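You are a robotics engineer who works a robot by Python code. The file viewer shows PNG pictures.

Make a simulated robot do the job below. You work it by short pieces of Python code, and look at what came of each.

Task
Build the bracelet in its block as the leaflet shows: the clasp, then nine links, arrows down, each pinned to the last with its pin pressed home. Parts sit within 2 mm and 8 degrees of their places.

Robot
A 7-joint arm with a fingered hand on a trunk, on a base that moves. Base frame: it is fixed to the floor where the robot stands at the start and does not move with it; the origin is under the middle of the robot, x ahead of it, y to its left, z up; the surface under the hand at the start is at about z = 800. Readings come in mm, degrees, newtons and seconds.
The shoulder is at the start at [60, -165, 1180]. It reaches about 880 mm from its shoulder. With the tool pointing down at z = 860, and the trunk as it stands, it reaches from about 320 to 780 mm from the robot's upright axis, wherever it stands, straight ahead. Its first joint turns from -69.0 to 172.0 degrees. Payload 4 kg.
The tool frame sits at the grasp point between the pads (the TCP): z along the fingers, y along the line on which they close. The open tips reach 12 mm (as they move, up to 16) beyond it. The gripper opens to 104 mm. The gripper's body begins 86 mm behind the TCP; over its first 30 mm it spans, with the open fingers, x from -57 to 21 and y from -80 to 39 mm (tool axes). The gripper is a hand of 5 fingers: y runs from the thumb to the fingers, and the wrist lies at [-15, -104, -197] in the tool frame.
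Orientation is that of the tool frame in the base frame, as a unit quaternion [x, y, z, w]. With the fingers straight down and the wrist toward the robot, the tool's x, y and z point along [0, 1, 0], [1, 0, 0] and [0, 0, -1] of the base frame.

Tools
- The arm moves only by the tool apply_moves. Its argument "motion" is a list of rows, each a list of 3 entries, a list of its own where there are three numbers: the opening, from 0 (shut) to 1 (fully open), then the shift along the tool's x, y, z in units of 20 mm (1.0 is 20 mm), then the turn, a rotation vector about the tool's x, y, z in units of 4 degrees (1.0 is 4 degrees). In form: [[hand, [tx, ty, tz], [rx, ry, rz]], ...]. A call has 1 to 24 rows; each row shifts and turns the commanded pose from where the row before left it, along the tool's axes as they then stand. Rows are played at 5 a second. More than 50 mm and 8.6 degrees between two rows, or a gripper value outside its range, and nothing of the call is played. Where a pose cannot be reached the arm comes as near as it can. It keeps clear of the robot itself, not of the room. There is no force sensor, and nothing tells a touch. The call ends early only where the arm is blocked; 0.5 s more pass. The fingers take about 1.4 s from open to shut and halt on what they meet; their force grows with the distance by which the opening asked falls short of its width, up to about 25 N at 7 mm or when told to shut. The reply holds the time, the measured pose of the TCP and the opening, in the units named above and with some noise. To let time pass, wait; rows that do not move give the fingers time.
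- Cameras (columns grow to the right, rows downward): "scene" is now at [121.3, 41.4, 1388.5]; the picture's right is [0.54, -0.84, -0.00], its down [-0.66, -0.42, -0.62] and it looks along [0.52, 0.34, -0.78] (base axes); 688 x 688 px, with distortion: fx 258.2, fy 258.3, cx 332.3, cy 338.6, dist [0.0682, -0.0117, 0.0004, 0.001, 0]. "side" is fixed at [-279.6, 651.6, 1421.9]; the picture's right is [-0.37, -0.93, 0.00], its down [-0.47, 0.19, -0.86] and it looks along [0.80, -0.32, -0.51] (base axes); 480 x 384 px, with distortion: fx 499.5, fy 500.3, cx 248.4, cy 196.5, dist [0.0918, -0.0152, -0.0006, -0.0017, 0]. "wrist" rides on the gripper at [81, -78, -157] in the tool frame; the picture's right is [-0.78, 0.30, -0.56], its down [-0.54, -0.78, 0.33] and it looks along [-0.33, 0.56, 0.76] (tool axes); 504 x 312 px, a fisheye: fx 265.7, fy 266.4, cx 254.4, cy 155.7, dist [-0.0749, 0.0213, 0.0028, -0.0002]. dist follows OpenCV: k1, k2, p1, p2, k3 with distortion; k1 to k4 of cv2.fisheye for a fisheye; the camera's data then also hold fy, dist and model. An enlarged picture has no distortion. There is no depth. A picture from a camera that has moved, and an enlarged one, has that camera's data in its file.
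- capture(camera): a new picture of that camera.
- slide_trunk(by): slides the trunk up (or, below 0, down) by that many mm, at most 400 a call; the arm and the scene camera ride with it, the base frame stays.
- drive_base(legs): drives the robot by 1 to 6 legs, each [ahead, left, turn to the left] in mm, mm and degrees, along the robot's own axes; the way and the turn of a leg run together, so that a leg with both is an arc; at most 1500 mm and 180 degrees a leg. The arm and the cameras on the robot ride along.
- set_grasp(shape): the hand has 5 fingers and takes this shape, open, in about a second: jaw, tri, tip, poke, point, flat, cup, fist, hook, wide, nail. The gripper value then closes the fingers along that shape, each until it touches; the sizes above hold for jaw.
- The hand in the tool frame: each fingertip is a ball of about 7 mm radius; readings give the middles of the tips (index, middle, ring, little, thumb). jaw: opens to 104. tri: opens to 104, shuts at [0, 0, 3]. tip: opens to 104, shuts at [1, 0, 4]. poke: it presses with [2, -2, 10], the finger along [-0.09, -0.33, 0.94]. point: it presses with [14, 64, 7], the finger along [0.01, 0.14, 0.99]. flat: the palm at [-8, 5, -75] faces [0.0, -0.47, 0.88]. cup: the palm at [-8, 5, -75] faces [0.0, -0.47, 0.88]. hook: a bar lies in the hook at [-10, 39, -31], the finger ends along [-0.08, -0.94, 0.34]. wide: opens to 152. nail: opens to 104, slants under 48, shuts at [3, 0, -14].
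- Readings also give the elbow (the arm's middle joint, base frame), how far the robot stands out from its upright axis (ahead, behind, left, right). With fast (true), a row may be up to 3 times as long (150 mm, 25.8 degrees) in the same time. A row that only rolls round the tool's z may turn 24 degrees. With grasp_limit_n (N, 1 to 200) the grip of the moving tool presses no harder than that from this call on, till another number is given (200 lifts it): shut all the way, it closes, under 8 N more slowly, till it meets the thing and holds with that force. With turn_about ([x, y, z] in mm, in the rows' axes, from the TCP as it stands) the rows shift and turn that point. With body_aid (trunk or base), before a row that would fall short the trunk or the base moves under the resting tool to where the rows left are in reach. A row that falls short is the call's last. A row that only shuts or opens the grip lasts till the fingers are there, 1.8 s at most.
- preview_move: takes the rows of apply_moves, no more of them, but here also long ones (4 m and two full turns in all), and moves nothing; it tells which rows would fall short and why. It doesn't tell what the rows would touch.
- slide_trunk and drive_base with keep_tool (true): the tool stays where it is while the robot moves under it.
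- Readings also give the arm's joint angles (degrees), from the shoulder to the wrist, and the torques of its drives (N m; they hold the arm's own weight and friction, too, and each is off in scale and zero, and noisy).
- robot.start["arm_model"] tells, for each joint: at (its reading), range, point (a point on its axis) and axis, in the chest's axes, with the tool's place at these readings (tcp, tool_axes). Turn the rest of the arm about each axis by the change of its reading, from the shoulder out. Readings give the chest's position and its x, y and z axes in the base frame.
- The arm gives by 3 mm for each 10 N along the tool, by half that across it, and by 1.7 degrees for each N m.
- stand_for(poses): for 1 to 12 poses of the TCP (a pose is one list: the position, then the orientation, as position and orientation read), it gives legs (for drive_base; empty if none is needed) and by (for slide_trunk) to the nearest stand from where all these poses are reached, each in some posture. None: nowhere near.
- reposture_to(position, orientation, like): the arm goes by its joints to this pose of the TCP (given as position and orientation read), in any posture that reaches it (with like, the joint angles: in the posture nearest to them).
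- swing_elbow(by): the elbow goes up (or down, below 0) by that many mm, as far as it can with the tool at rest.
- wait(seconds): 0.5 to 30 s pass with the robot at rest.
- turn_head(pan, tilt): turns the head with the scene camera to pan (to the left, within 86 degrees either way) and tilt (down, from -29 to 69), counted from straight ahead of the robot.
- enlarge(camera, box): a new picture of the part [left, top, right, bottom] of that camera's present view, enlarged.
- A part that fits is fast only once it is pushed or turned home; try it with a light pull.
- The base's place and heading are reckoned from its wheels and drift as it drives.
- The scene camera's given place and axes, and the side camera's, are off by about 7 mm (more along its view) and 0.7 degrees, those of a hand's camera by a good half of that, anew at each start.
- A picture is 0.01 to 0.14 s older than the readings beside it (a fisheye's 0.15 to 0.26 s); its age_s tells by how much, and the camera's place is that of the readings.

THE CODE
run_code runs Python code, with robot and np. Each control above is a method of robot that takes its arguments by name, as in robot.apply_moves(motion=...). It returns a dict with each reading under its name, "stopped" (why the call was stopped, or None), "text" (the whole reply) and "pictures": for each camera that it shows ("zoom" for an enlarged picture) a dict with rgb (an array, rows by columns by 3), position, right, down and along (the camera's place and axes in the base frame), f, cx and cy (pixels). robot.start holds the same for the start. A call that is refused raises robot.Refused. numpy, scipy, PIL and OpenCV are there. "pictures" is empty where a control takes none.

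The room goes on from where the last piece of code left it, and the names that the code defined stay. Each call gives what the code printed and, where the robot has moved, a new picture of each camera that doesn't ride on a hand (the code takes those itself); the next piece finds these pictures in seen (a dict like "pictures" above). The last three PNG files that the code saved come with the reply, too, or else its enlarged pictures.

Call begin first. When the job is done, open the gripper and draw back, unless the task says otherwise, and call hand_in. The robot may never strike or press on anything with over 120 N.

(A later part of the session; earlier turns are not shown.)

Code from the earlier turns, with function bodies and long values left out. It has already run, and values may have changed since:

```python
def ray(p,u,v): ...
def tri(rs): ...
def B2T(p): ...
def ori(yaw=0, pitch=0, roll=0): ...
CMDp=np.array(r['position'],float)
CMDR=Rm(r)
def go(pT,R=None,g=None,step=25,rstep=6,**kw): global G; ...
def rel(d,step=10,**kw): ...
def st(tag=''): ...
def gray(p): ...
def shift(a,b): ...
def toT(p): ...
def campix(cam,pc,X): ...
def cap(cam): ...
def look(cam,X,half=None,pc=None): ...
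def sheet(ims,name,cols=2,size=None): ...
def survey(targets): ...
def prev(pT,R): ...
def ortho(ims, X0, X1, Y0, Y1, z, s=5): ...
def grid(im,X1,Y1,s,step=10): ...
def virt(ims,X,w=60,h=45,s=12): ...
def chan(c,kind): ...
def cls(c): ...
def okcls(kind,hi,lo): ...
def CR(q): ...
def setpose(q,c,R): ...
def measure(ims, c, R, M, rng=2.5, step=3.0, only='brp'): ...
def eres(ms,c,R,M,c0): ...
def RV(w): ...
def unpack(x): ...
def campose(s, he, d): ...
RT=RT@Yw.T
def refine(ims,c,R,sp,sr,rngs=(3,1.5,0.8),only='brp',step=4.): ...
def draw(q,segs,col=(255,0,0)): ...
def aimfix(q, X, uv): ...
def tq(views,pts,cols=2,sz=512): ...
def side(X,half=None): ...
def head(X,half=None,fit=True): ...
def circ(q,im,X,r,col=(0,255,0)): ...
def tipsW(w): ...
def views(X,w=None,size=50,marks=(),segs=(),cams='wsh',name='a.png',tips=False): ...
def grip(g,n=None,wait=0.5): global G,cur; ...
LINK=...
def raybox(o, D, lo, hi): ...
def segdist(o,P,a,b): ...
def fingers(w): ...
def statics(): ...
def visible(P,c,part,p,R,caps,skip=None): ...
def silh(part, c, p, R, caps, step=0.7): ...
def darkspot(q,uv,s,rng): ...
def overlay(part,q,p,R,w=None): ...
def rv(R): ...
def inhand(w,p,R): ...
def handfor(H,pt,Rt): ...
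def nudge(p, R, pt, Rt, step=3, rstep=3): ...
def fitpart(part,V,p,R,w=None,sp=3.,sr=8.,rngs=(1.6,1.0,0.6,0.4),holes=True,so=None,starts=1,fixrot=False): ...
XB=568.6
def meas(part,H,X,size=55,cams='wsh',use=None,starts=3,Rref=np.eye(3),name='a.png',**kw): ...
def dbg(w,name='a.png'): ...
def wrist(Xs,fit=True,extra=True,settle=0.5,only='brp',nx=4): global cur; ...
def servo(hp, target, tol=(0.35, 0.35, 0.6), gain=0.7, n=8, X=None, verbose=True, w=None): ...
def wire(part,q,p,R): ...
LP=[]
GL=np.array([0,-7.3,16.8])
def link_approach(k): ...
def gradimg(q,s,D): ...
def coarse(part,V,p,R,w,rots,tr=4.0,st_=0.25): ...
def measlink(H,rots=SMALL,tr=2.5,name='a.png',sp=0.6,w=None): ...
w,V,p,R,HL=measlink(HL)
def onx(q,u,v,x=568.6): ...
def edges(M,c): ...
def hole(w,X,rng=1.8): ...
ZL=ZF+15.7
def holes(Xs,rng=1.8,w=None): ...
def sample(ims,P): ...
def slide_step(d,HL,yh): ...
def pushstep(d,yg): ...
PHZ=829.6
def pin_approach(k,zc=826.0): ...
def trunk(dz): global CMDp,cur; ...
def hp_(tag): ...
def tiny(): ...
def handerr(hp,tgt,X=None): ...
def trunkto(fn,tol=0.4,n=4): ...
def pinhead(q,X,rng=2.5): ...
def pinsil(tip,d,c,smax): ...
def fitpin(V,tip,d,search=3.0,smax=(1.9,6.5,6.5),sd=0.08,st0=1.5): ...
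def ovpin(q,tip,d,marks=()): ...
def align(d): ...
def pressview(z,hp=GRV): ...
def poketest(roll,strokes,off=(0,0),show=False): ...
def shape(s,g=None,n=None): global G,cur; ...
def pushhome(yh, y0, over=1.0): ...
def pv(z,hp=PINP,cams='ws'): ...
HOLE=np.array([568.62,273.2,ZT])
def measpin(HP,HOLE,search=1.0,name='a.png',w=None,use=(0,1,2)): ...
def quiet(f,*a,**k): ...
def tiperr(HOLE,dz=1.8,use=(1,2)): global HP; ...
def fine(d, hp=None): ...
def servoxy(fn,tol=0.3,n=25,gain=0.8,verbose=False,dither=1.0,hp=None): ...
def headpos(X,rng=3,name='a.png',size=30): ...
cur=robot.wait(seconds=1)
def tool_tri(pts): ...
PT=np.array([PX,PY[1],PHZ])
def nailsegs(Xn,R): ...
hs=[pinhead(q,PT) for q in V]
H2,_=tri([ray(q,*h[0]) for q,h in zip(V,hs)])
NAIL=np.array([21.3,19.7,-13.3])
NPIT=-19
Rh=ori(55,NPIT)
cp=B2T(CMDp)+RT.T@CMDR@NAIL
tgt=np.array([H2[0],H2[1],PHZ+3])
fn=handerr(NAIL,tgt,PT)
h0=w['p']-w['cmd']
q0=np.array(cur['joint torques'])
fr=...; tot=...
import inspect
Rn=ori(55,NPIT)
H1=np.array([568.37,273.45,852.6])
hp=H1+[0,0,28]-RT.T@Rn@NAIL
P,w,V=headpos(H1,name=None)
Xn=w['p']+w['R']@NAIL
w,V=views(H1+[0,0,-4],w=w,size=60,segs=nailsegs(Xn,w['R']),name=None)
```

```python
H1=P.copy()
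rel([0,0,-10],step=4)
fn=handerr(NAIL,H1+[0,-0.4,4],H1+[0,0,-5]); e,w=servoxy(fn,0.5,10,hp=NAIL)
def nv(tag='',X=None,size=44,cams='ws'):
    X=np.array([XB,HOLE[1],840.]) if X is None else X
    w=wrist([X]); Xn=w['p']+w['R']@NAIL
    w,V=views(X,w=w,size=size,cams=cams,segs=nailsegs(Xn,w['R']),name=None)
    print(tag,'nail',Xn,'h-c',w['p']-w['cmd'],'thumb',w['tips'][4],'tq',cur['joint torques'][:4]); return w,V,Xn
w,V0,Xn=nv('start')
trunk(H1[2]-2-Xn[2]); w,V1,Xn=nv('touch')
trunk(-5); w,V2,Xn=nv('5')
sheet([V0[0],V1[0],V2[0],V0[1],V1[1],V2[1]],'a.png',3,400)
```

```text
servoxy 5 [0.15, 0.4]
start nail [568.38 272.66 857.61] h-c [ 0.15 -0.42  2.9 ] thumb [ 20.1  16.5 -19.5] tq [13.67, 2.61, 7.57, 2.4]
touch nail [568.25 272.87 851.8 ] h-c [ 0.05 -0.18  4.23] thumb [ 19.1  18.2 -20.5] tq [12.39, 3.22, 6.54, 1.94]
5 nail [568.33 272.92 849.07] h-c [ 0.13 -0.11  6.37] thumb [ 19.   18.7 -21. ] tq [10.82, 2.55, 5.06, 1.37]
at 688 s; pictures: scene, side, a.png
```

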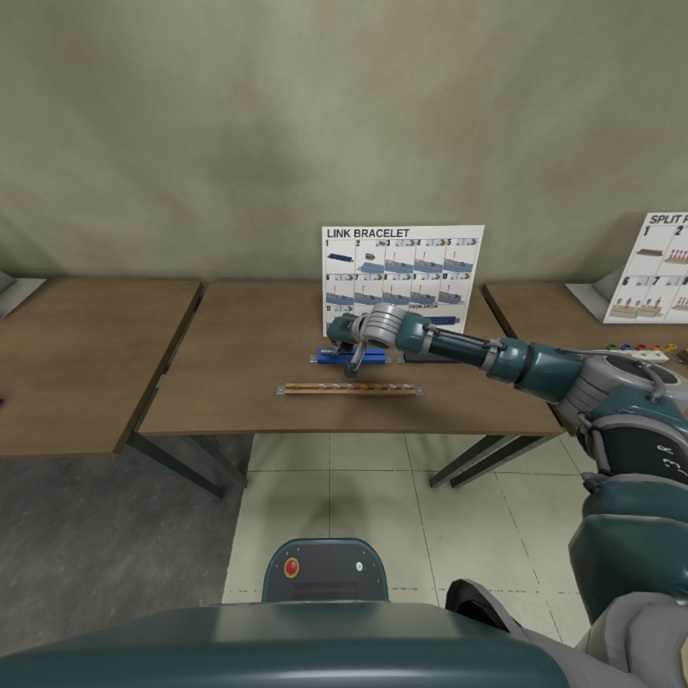

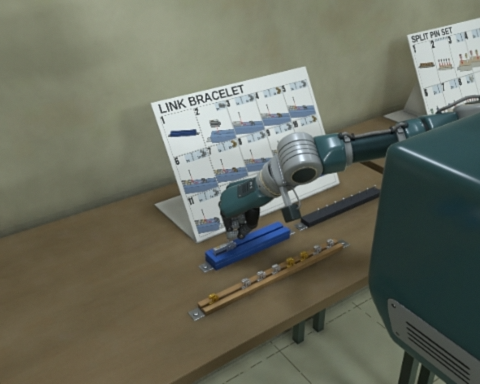

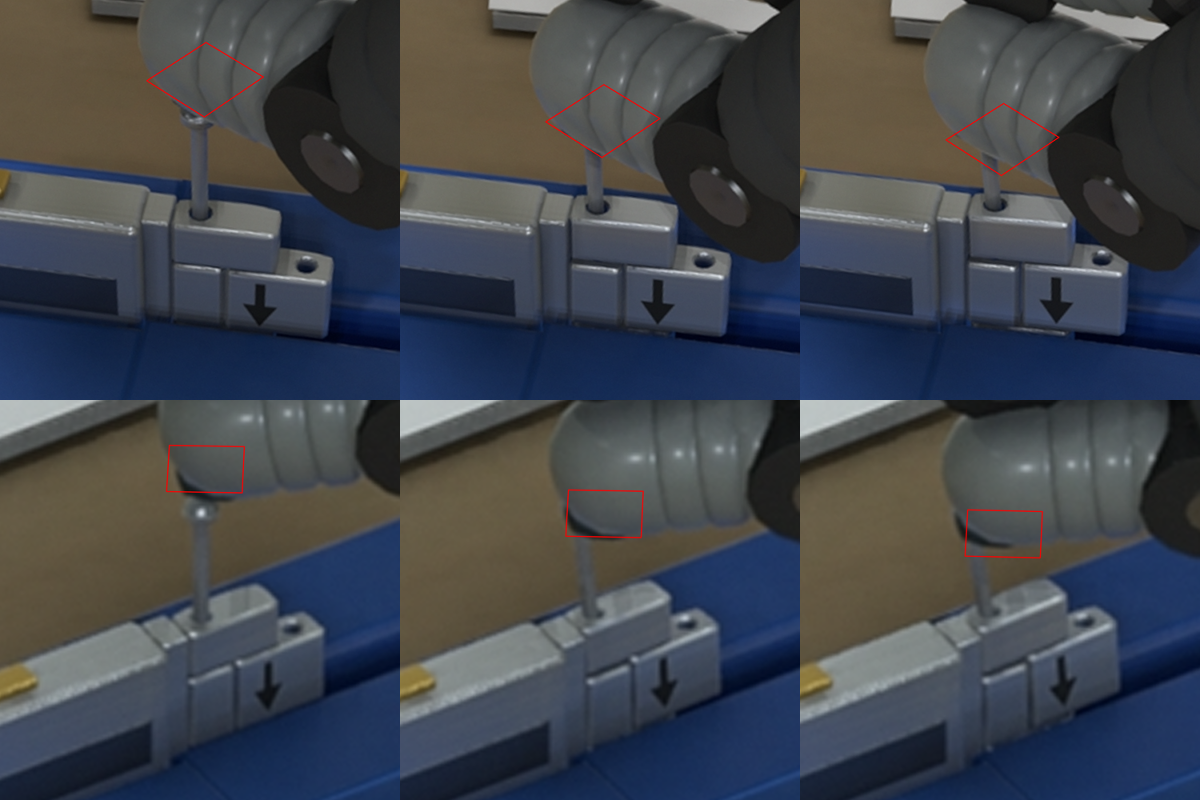

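```python
X=np.array([XB,273.2,840.])
w,V=views(X,size=30,cams='wsh',segs=[([XB,273.2,837.4],[XB,273.2,853])],name=None)
sheet(V,'a.png',3,460)
for q in V: print(q['position'],q['right'],q['down'])
```

```text
[430.42 249.39 963.74] [ 0.17 -0.99  0.  ] [-0.65 -0.11 -0.75]
[-112.08  707.05 1427.48] [-0.54 -0.84  0.  ] [-0.5   0.32 -0.81]
[ 143.76  293.56 1398.74] [-0.05 -1.    0.  ] [-0.79  0.04 -0.61]
at 689 s; pictures: scene, side, a.png
```

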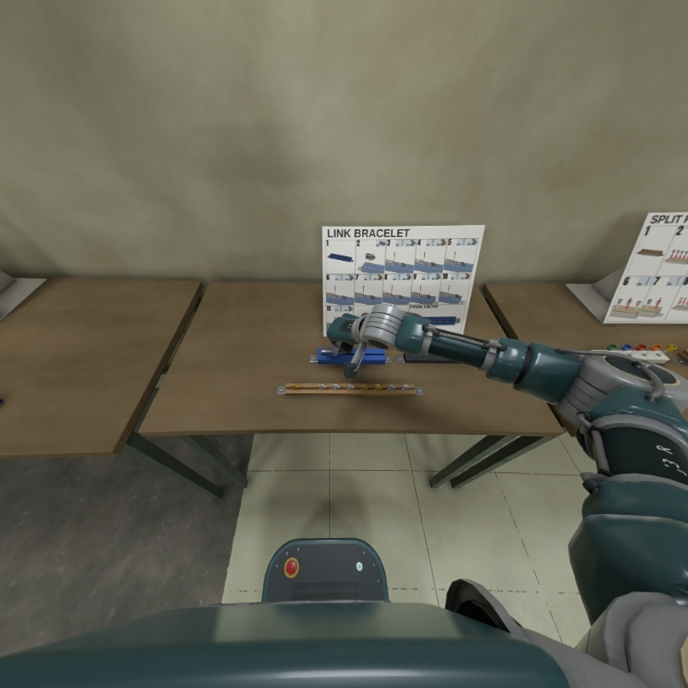

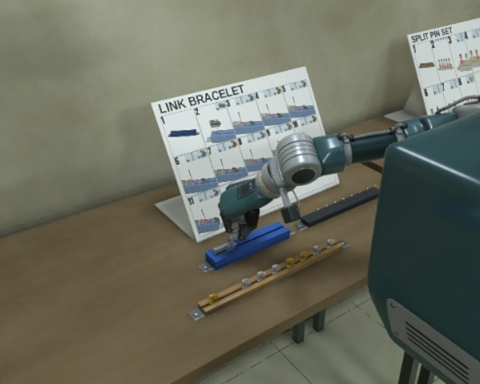

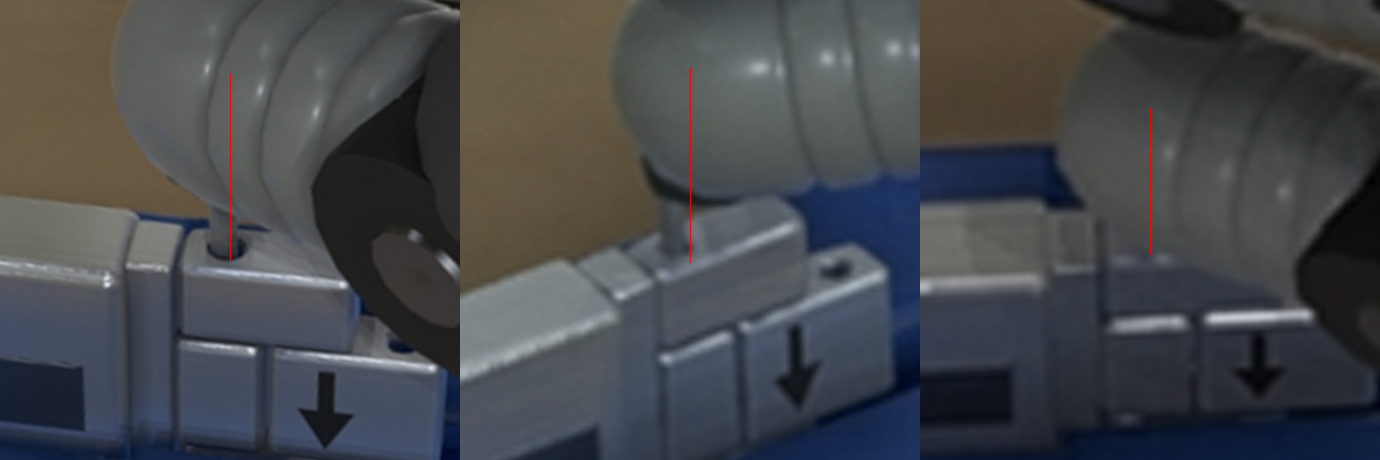

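```python
w,V0,Xn=nv('now')
rel([-0.9,-1.3,0],step=1); w,V1,Xn=nv('shift')
sheet([V0[0],V1[0],V0[1],V1[1]],'a.png',2,500)
```

```text
now nail [568.03 272.99 846.44] h-c [-0.18 -0.06  3.86] thumb [ 19.7  17.7 -19.1] tq [12.84, 2.38, 6.79, 1.97]
shift nail [566.93 271.42 846.59] h-c [-0.4  -0.35  4.11] thumb [ 19.5  18.5 -18.7] tq [13.78, 2.25, 7.45, 2.42]
at 691 s; pictures: scene, side, a.png
```

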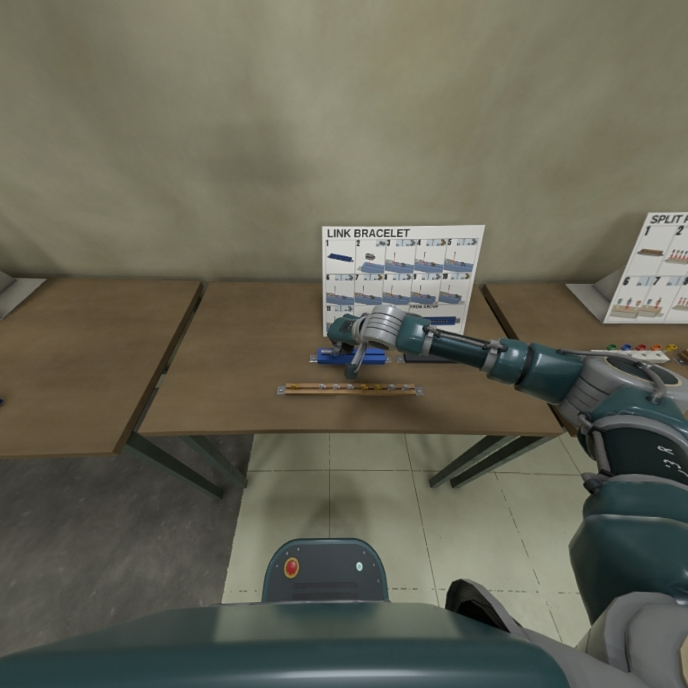

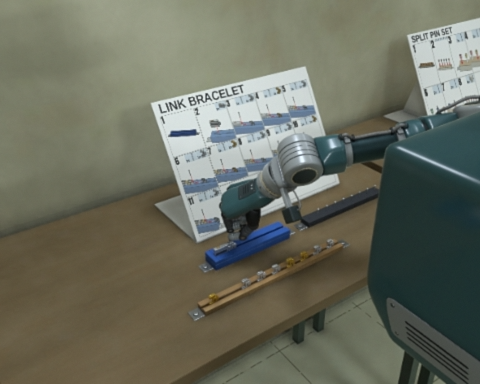

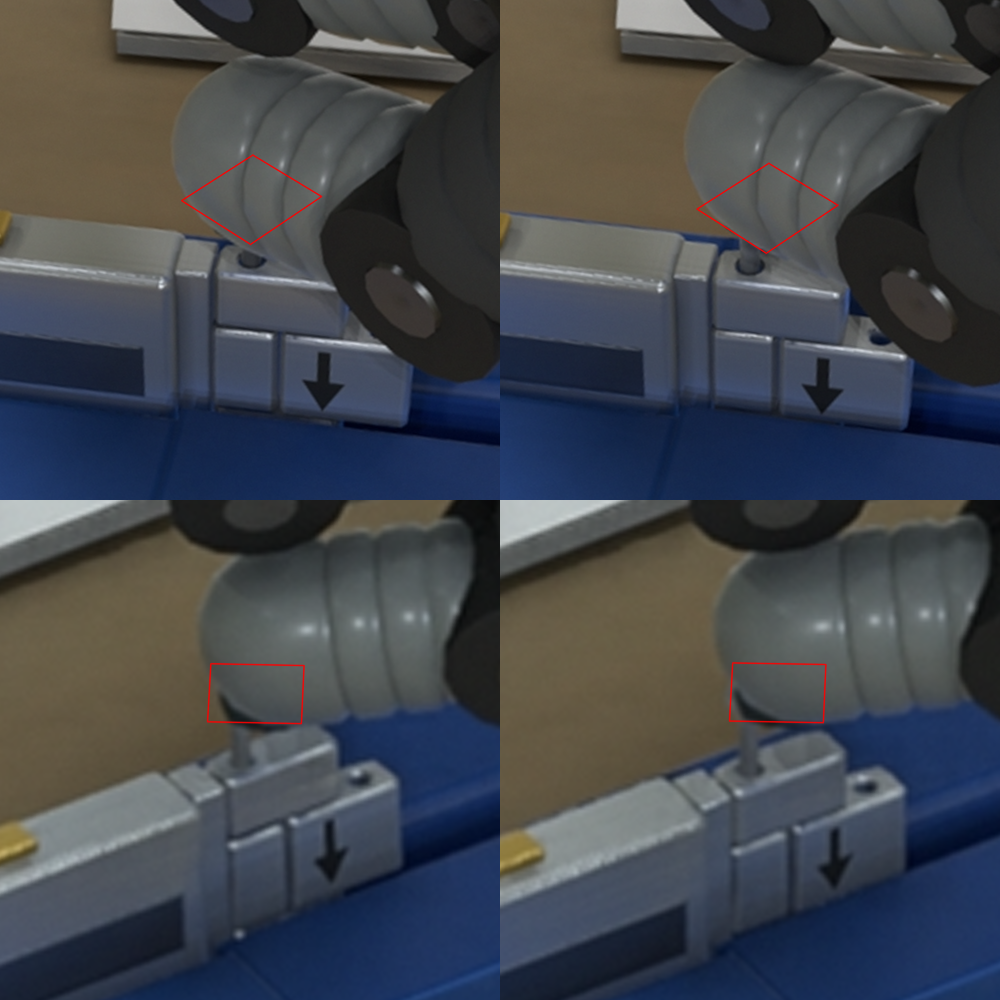

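```python
trunk(-4); w,V0,Xn=nv('4')
trunk(-4); w,V1,Xn=nv('8')
sheet([V0[0],V1[0],V0[1],V1[1]],'a.png',2,500)
```

```text
4 nail [566.98 271.59 844.29] h-c [-0.31 -0.16  5.71] thumb [ 19.5  16.8 -20.1] tq [12.38, 3.02, 6.22, 1.87]
8 nail [566.99 271.86 842.78] h-c [-0.29  0.15  8.  ] thumb [ 19.2  18.9 -19.9] tq [10.86, 2.97, 4.68, 1.3]
at 693 s; pictures: scene, side, a.png
```

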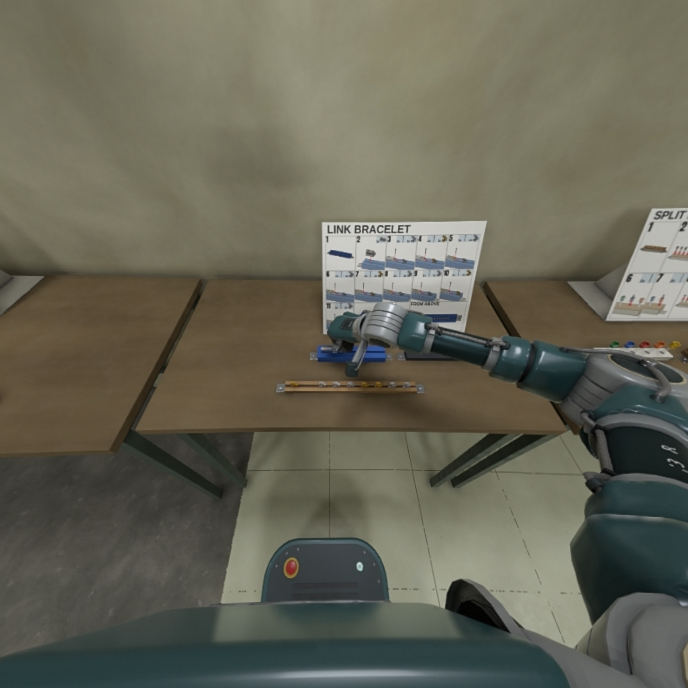

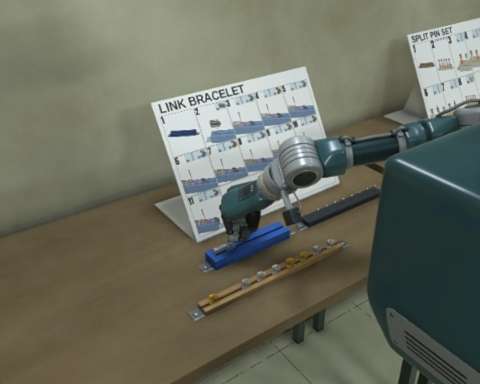

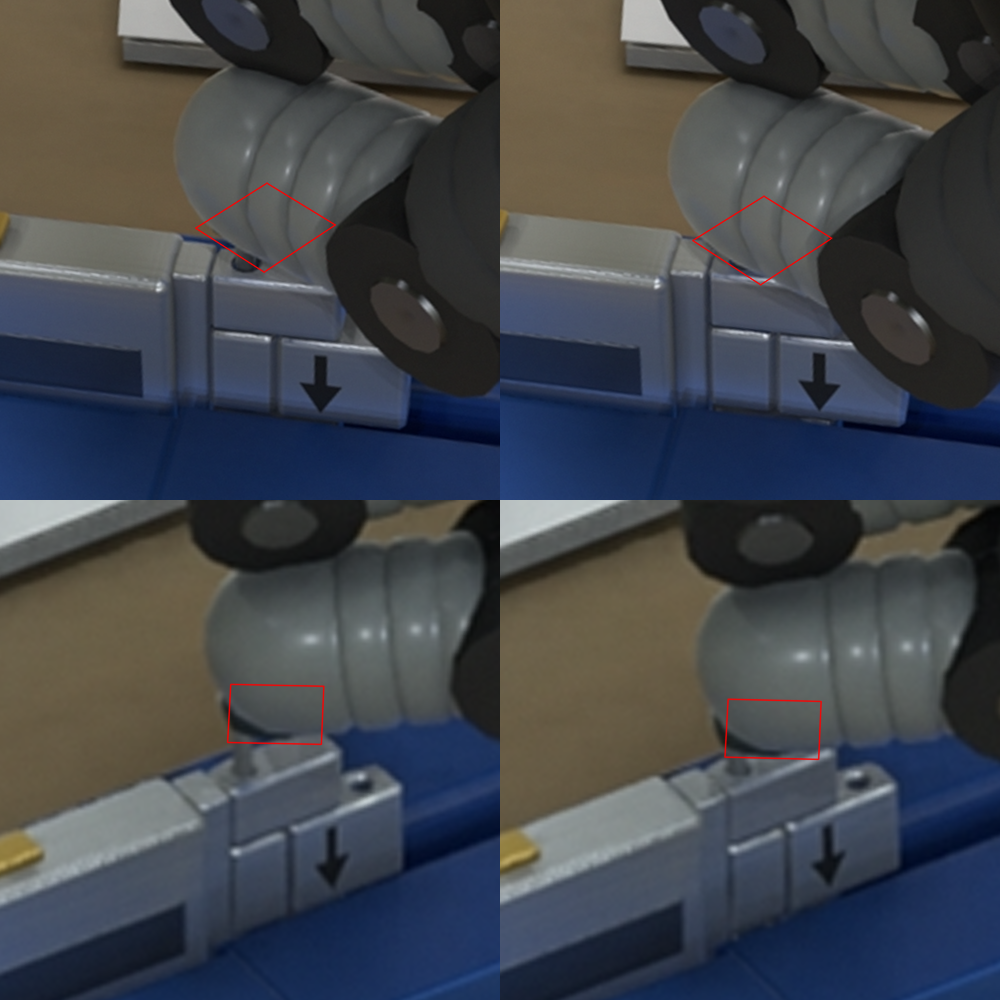

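```python
robot.wait(seconds=1.0); w,V0,Xn=nv('hold')
rel([0,-0.6,0],step=1); w,V1,Xn=nv('shift')
sheet([V0[0],V1[0],V0[1],V1[1]],'a.png',2,500)
```

```text
hold nail [567.15 272.17 842.76] h-c [-0.13  0.47  7.98] thumb [ 18.6  17.4 -20. ] tq [10.77, 3.28, 4.74, 1.25]
shift nail [567.04 272.12 842.78] h-c [-0.24  1.02  8.  ] thumb [ 19.2  18.  -20. ] tq [10.74, 3.0, 4.76, 1.23]
at 696 s; pictures: scene, side, a.png
```

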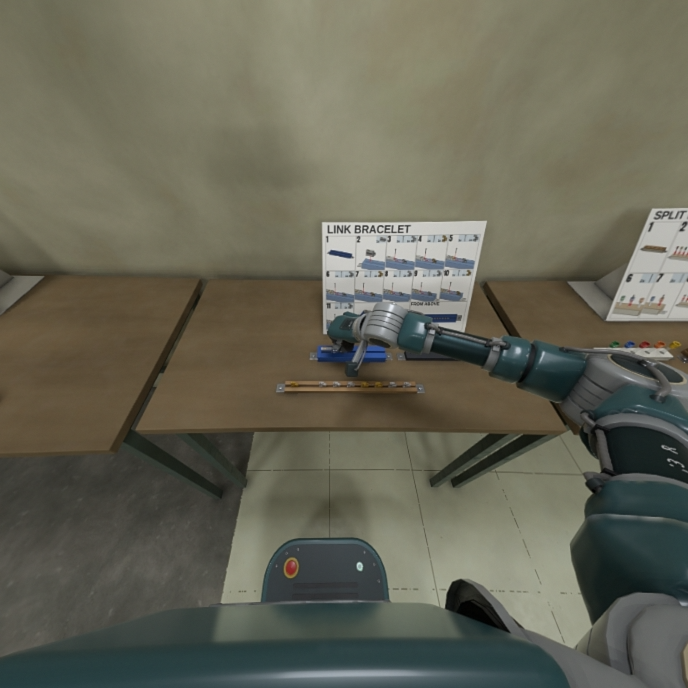

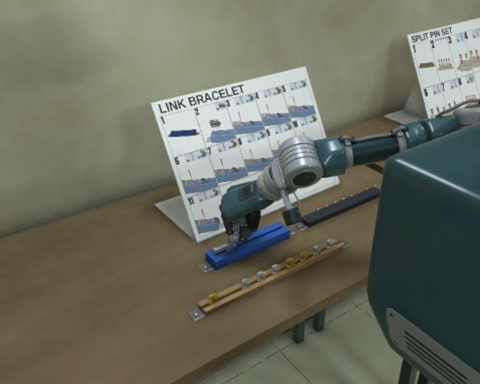

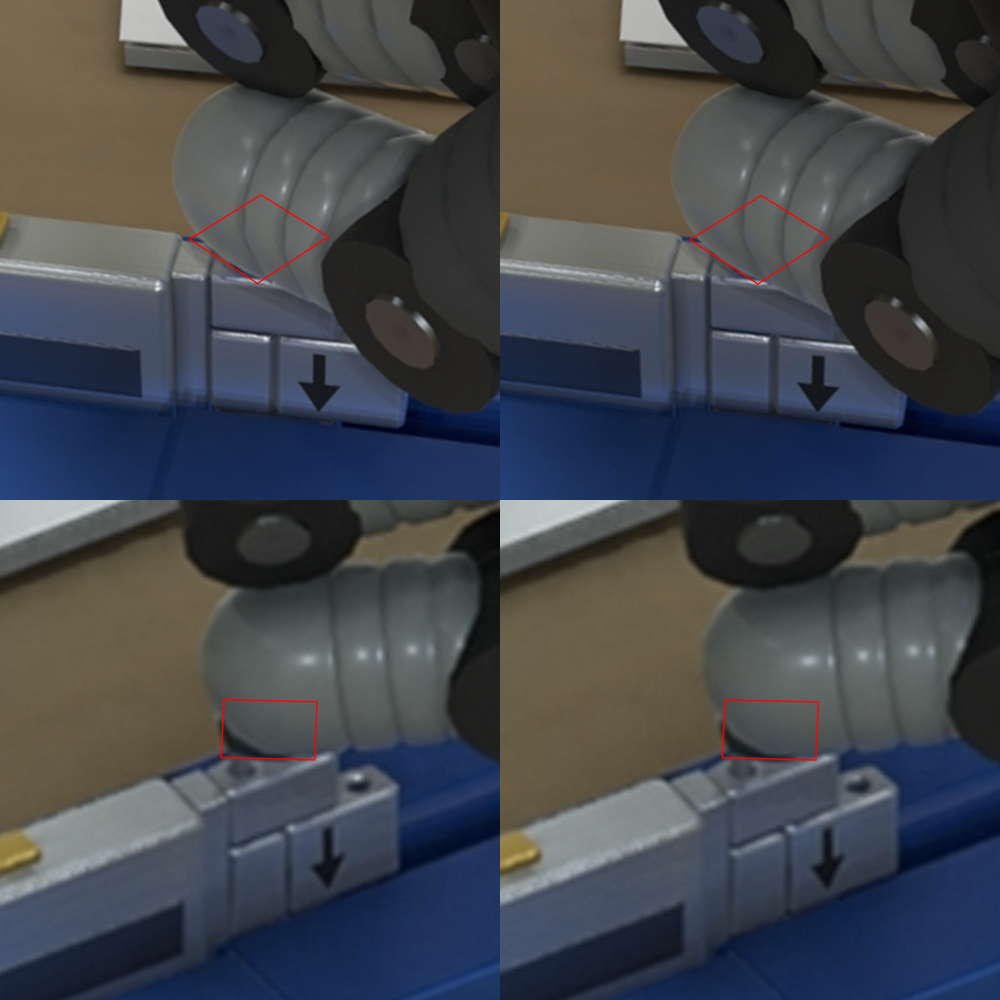

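```python
trunk(-3); w,V0,Xn=nv('3')
trunk(-3); w,V1,Xn=nv('6')
sheet([V0[0],V1[0],V0[1],V1[1]],'a.png',2,500)
```

```text
3 nail [566.72 272.13 838.75] h-c [-0.55  1.02  7.01] thumb [ 18.6  17.9 -18.3] tq [11.22, 3.23, 5.28, 1.09]
6 nail [566.41 272.17 837.53] h-c [-0.86  1.07  8.73] thumb [ 17.7  18.1 -20.3] tq [10.64, 2.86, 4.87, 0.94]
at 698 s; pictures: scene, side, a.png
```

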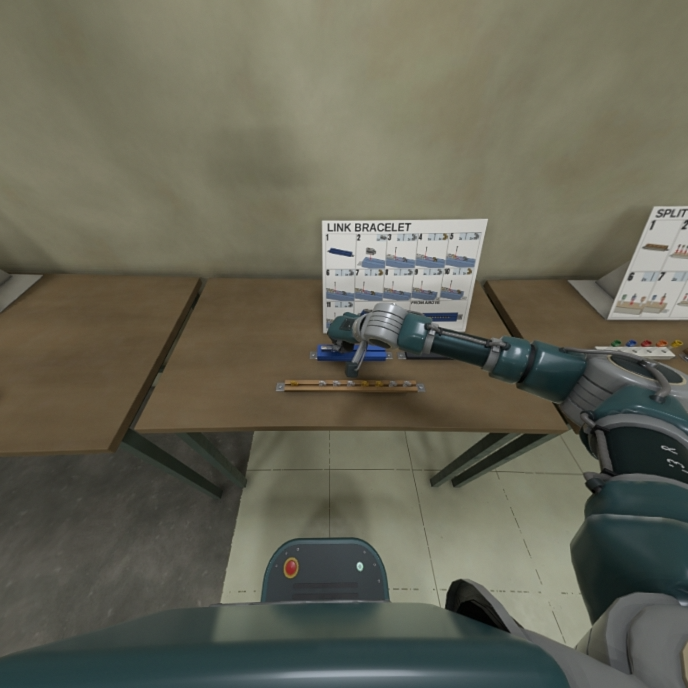

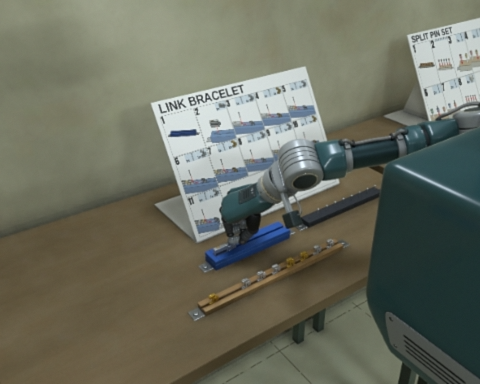

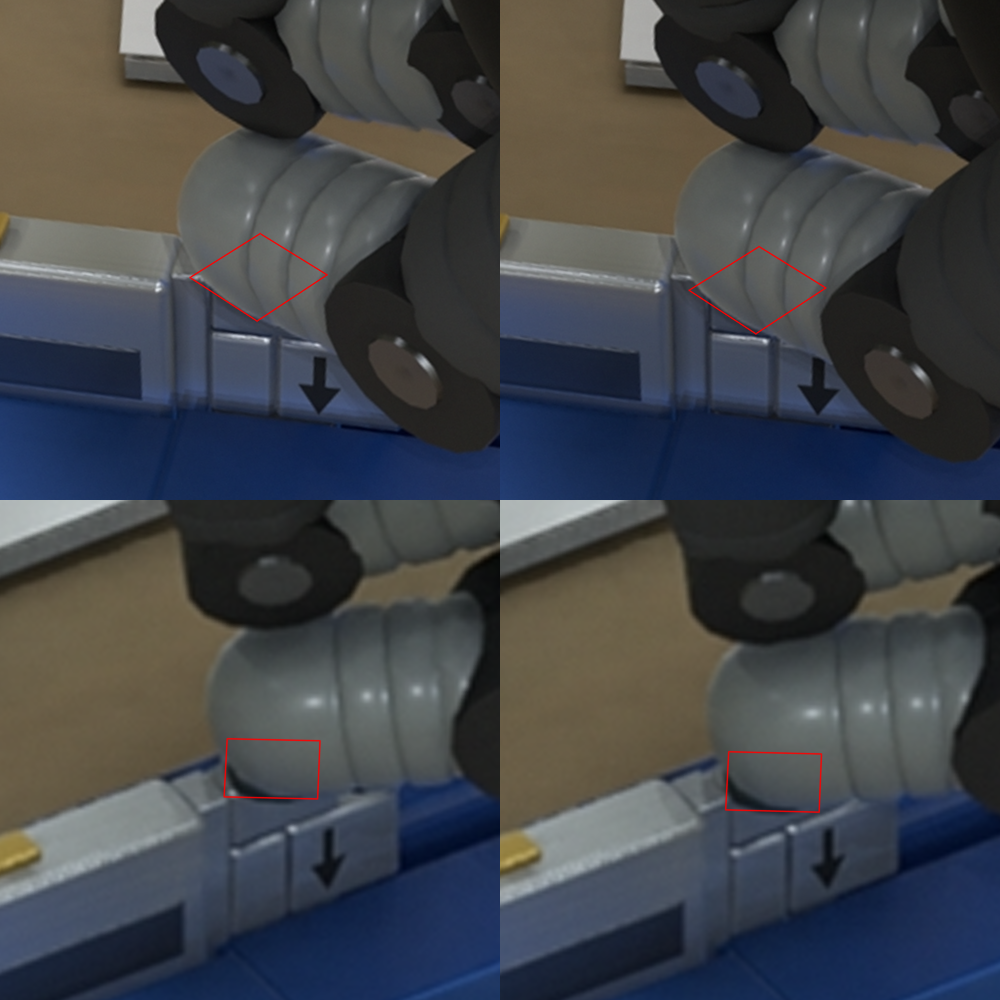

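```python
trunk(-3); w,V0,Xn=nv('9')
trunk(28); 
P,w,V=headpos([XB,273.2,838.8],name=None,size=30); print(w['p']+w['R']@NAIL)
sheet([V0[0],V0[1],V0[1]]+V,'a.png',3,440)
```

```text
9 nail [566.55 271.43 835.57] h-c [-0.68  0.36  9.69] thumb [ 18.4  19.2 -20.3] tq [9.52, 2.54, 3.59, 0.58]
head [568.65 273.22 837.97] [0.09 0.19 0.25] [0.43, 0.39, 0.54]
[566.6  270.61 857.34]
at 701 s; pictures: scene, side, a.png
```

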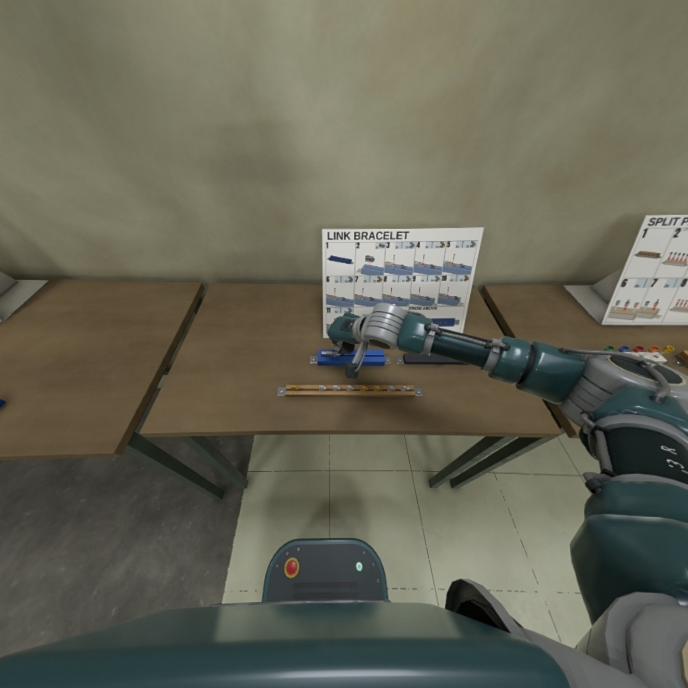

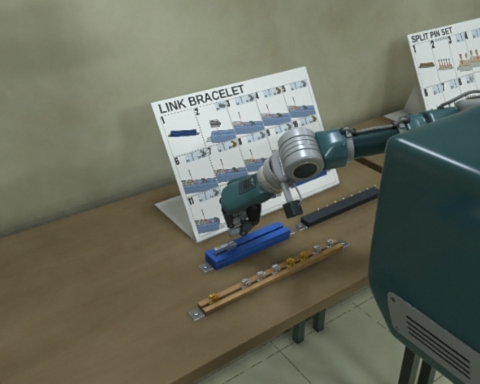

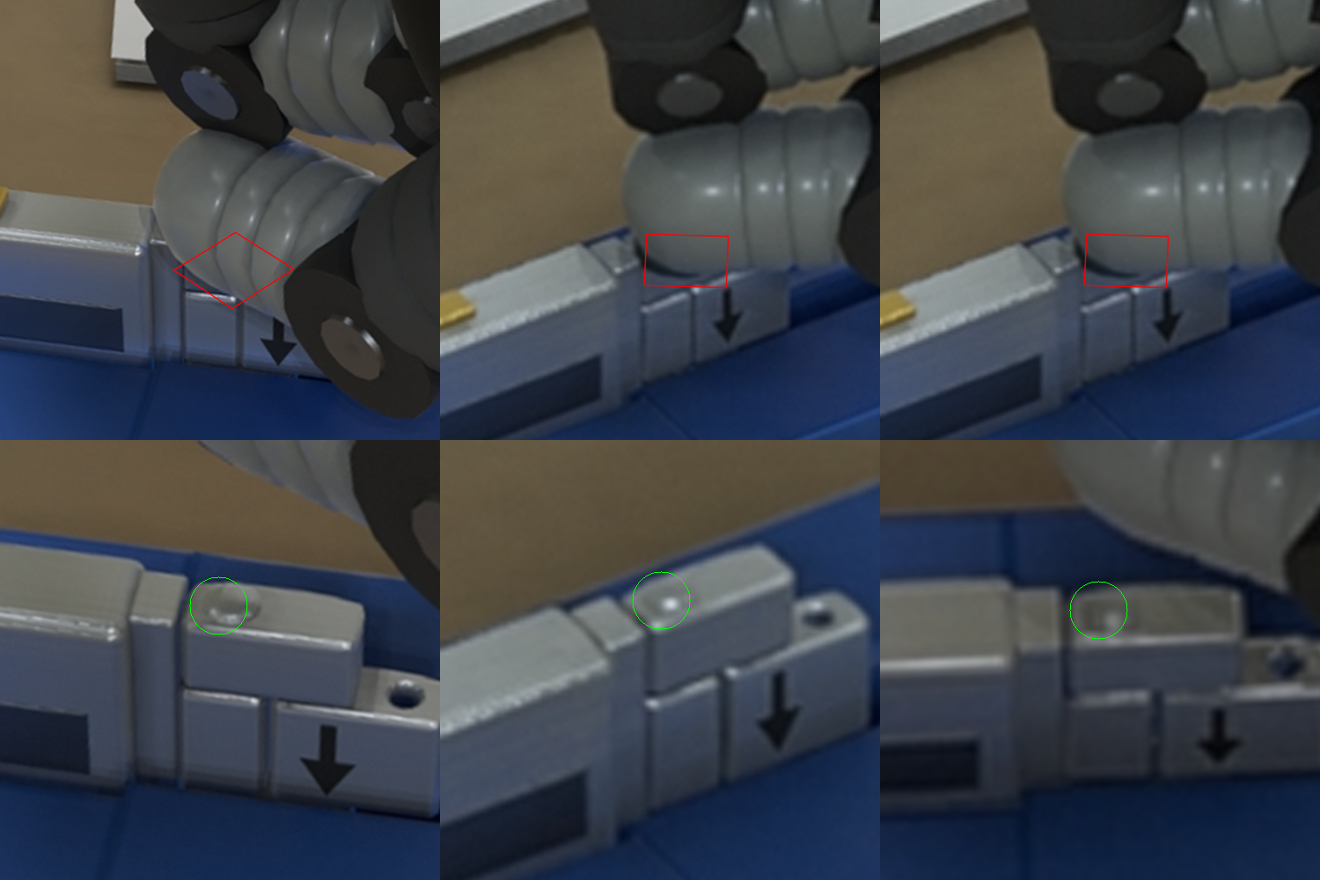

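```python
rel([0,0,30],step=10)
go([XB-5,245,895],ori(0),step=25,rstep=6); shape('tip',0.17)
go([XB,250,868],step=12)
w,hs=holes([[XB,260.7,ZL]],1.8); print(hs)
w,V=views([XB,280,830],size=70,cams='ws',name=None); w2,V2=views([XB,268,833],size=26,cams='ws',name=None); sheet(V+V2,'a.png',2,560); st(); print(cur['trunk travel left (down, up)'])
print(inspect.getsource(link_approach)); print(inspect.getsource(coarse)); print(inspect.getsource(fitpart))
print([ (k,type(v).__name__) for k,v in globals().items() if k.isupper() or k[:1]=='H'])
```

```text
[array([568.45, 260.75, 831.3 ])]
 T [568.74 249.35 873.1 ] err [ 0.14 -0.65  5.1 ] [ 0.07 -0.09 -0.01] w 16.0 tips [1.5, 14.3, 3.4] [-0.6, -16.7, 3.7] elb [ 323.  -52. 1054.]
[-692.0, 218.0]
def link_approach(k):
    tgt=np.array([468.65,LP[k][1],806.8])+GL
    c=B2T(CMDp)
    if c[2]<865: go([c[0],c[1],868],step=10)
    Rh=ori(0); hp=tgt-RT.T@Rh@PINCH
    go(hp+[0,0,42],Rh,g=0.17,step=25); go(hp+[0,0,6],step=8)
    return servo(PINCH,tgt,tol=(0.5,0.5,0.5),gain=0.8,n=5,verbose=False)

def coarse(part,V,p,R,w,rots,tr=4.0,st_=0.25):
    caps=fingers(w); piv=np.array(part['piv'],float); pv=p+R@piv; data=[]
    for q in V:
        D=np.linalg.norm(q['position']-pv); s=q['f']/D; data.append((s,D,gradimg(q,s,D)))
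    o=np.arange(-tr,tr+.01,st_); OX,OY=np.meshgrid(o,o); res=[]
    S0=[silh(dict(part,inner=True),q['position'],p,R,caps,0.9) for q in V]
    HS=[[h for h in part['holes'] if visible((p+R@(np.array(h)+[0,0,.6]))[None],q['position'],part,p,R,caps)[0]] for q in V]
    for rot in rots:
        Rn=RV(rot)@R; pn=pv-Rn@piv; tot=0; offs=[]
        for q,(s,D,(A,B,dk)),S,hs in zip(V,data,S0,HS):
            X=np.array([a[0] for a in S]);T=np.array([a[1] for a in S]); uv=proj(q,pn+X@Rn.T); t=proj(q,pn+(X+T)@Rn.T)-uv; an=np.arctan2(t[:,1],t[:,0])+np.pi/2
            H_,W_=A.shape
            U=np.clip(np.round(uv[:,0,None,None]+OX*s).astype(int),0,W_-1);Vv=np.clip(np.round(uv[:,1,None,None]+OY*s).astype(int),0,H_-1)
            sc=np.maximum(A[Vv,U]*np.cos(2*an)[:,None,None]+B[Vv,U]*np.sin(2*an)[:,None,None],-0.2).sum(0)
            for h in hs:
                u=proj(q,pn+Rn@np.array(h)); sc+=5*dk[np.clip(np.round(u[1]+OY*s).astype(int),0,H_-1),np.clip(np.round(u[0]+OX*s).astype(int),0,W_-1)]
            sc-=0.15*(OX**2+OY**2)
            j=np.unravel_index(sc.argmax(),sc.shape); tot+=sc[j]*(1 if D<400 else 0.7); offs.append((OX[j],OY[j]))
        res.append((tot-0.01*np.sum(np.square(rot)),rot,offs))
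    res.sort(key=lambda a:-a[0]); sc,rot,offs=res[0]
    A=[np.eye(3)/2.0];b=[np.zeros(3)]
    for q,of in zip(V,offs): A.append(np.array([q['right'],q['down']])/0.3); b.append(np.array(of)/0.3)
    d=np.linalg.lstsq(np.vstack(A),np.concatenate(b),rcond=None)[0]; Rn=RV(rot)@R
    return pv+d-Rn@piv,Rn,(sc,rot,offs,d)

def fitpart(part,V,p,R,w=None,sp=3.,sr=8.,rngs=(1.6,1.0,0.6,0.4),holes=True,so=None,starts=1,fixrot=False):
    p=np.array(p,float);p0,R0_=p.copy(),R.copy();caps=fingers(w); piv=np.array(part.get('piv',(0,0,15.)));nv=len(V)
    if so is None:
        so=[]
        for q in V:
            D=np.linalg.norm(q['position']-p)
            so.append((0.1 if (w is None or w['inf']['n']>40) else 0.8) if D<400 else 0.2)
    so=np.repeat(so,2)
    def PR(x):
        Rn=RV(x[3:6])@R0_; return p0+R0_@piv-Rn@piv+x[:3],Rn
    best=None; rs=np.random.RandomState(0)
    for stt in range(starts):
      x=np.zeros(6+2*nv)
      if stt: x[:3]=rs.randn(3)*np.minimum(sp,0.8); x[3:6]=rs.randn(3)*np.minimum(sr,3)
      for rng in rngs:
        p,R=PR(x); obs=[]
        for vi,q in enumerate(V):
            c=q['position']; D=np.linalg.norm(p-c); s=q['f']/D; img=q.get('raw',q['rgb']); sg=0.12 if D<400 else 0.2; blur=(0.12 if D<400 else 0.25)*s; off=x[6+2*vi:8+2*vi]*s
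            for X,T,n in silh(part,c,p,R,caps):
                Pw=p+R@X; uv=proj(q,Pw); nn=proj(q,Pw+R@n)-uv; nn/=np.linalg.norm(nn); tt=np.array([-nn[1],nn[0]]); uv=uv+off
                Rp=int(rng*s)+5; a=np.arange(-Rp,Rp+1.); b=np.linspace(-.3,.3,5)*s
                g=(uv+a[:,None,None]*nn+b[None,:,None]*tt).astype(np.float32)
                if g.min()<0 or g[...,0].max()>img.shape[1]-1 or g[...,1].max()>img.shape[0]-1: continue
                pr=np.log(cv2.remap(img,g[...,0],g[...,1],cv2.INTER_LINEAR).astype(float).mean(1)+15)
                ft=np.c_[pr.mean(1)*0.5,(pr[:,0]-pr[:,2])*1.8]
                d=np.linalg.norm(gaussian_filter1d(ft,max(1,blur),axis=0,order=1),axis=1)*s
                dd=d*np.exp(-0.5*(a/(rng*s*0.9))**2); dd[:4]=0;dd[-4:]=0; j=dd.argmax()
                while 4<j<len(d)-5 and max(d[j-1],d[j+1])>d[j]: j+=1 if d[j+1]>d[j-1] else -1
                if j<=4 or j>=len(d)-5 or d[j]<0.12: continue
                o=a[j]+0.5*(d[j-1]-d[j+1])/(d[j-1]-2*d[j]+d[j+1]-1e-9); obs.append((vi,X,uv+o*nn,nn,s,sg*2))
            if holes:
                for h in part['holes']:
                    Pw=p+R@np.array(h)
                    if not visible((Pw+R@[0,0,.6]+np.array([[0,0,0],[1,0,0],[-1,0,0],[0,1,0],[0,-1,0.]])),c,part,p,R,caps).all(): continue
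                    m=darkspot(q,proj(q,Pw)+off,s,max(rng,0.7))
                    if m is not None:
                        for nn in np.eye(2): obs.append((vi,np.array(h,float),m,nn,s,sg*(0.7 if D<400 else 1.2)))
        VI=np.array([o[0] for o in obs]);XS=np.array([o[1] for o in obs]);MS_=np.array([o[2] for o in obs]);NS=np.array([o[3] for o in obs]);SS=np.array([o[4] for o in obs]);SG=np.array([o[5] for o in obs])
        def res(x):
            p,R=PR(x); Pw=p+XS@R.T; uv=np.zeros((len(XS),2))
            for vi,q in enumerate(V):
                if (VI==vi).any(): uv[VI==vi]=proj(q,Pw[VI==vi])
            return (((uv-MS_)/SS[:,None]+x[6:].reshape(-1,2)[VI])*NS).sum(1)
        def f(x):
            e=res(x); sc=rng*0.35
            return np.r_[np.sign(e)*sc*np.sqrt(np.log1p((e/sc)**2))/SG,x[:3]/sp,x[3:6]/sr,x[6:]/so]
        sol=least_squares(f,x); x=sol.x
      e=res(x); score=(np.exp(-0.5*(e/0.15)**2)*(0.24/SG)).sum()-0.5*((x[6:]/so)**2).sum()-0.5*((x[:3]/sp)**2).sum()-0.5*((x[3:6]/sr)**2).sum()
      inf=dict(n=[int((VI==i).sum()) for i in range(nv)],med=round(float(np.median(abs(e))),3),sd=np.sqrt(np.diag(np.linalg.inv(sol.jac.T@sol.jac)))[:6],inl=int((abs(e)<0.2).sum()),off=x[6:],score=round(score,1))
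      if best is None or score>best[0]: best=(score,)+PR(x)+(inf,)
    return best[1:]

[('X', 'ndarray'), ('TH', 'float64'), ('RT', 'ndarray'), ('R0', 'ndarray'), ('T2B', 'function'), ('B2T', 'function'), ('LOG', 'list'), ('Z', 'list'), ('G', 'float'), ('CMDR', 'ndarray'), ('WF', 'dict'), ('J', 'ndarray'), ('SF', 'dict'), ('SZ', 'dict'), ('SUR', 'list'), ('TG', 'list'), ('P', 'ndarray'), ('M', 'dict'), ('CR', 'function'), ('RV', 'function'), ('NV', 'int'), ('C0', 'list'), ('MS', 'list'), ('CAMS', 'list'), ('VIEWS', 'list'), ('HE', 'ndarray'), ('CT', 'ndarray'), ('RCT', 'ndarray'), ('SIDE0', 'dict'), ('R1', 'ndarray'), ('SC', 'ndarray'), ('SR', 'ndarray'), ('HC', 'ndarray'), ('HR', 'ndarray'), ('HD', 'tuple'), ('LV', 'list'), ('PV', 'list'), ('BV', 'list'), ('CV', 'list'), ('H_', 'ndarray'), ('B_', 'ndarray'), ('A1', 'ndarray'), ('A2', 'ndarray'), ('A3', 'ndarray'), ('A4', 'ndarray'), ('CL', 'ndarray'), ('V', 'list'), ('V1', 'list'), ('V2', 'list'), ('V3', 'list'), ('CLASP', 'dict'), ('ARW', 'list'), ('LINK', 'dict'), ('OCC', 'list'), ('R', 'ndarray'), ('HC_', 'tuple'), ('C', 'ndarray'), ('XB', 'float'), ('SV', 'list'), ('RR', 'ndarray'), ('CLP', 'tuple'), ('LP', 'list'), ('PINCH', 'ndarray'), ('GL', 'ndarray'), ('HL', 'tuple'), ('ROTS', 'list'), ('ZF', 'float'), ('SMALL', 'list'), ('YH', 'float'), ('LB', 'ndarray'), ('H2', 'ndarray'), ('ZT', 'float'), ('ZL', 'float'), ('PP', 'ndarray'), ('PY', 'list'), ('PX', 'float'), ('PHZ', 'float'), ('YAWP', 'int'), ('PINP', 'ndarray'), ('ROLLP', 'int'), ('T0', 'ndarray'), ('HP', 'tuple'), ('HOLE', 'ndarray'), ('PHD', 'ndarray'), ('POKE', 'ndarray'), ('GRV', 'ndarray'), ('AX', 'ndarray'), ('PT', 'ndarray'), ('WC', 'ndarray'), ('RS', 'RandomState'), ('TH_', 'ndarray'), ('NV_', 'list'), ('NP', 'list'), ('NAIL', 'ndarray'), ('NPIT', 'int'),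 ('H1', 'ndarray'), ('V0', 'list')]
at 710 s; pictures: scene, side, a.png
```

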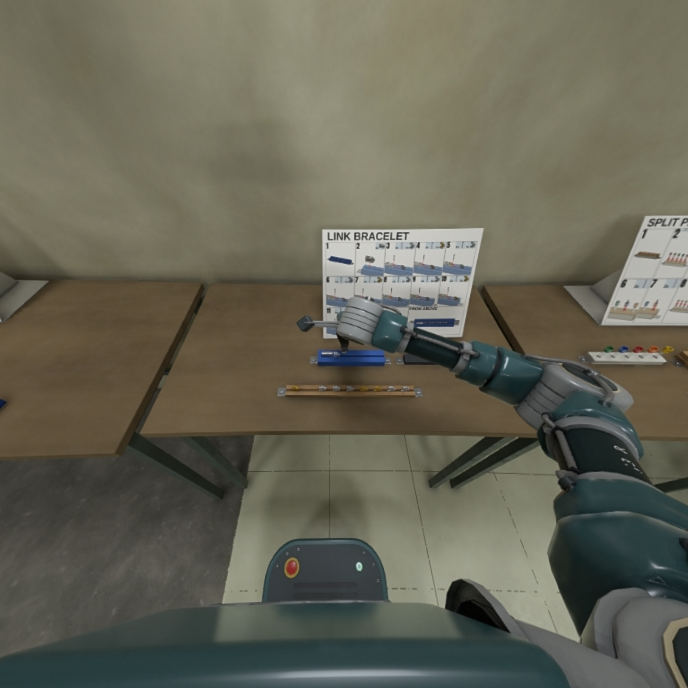

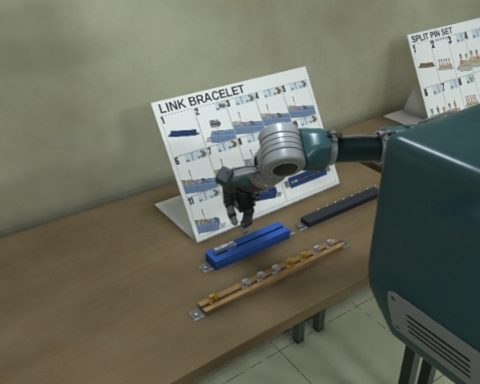

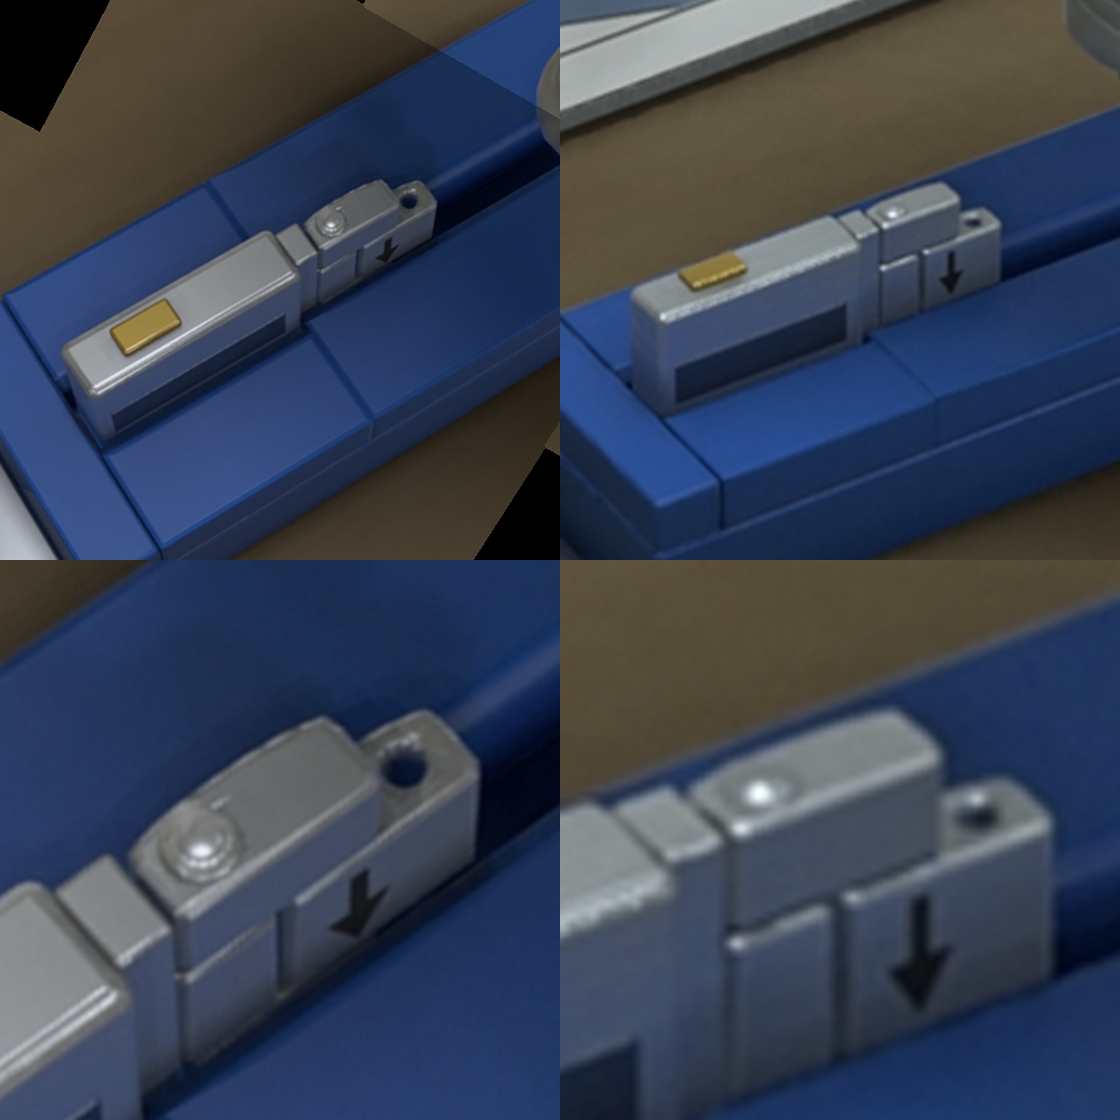

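```python
HOMES={1:272.75,2:260.75}
print(HL, GL, LP[0], LP[5], LINK.get('piv'), LINK['holes'])
w,p=link_approach(0); print(p, np.array([468.65,LP[0][1],806.8])+GL)
w,V=views(p+[0,0,-3],size=44,cams='ws',tips=True,name=None)
pl,Rl,inf=fitpart(LINK,V,np.array([468.65,LP[0][1],806.8]),np.eye(3),w,sp=0.6,sr=3,rngs=(0.8,0.5,0.4)); print(pl,rv(Rl),inf['inl'],inf['n'])
sheet([overlay(LINK,q,pl,Rl,w) for q in V],'a.png',2,500); st()
```

```text
(array([ 9.1 , -3.68, 21.76]), array([[ 0.06,  1.  ,  0.02],
       [ 1.  , -0.06,  0.07],
       [ 0.07,  0.02, -1.  ]])) [ 0.  -7.3 16.8] [469.27 379.65 806.63] [468.47 204.24 806.78] (0, -7, 14) [(0, 0, 21.75), (0, -12.15, 15.7), (0, 0, 6.0)]
[468.86 372.81 823.27] [468.65 372.35 823.6 ]
[468.51 378.91 806.92] [-1.42 -0.11 -1.65] 70 [46, 50]
 T [471.16 375.09 826.8 ] err [-0.12  0.97  3.25] [ 0.16 -0.02 -0.01] w 16.0 tips [1.5, 14.3, 3.4] [-0.6, -16.7, 3.7] elb [ 338.   43. 1001.]
at 720 s; pictures: scene, side, a.png
```

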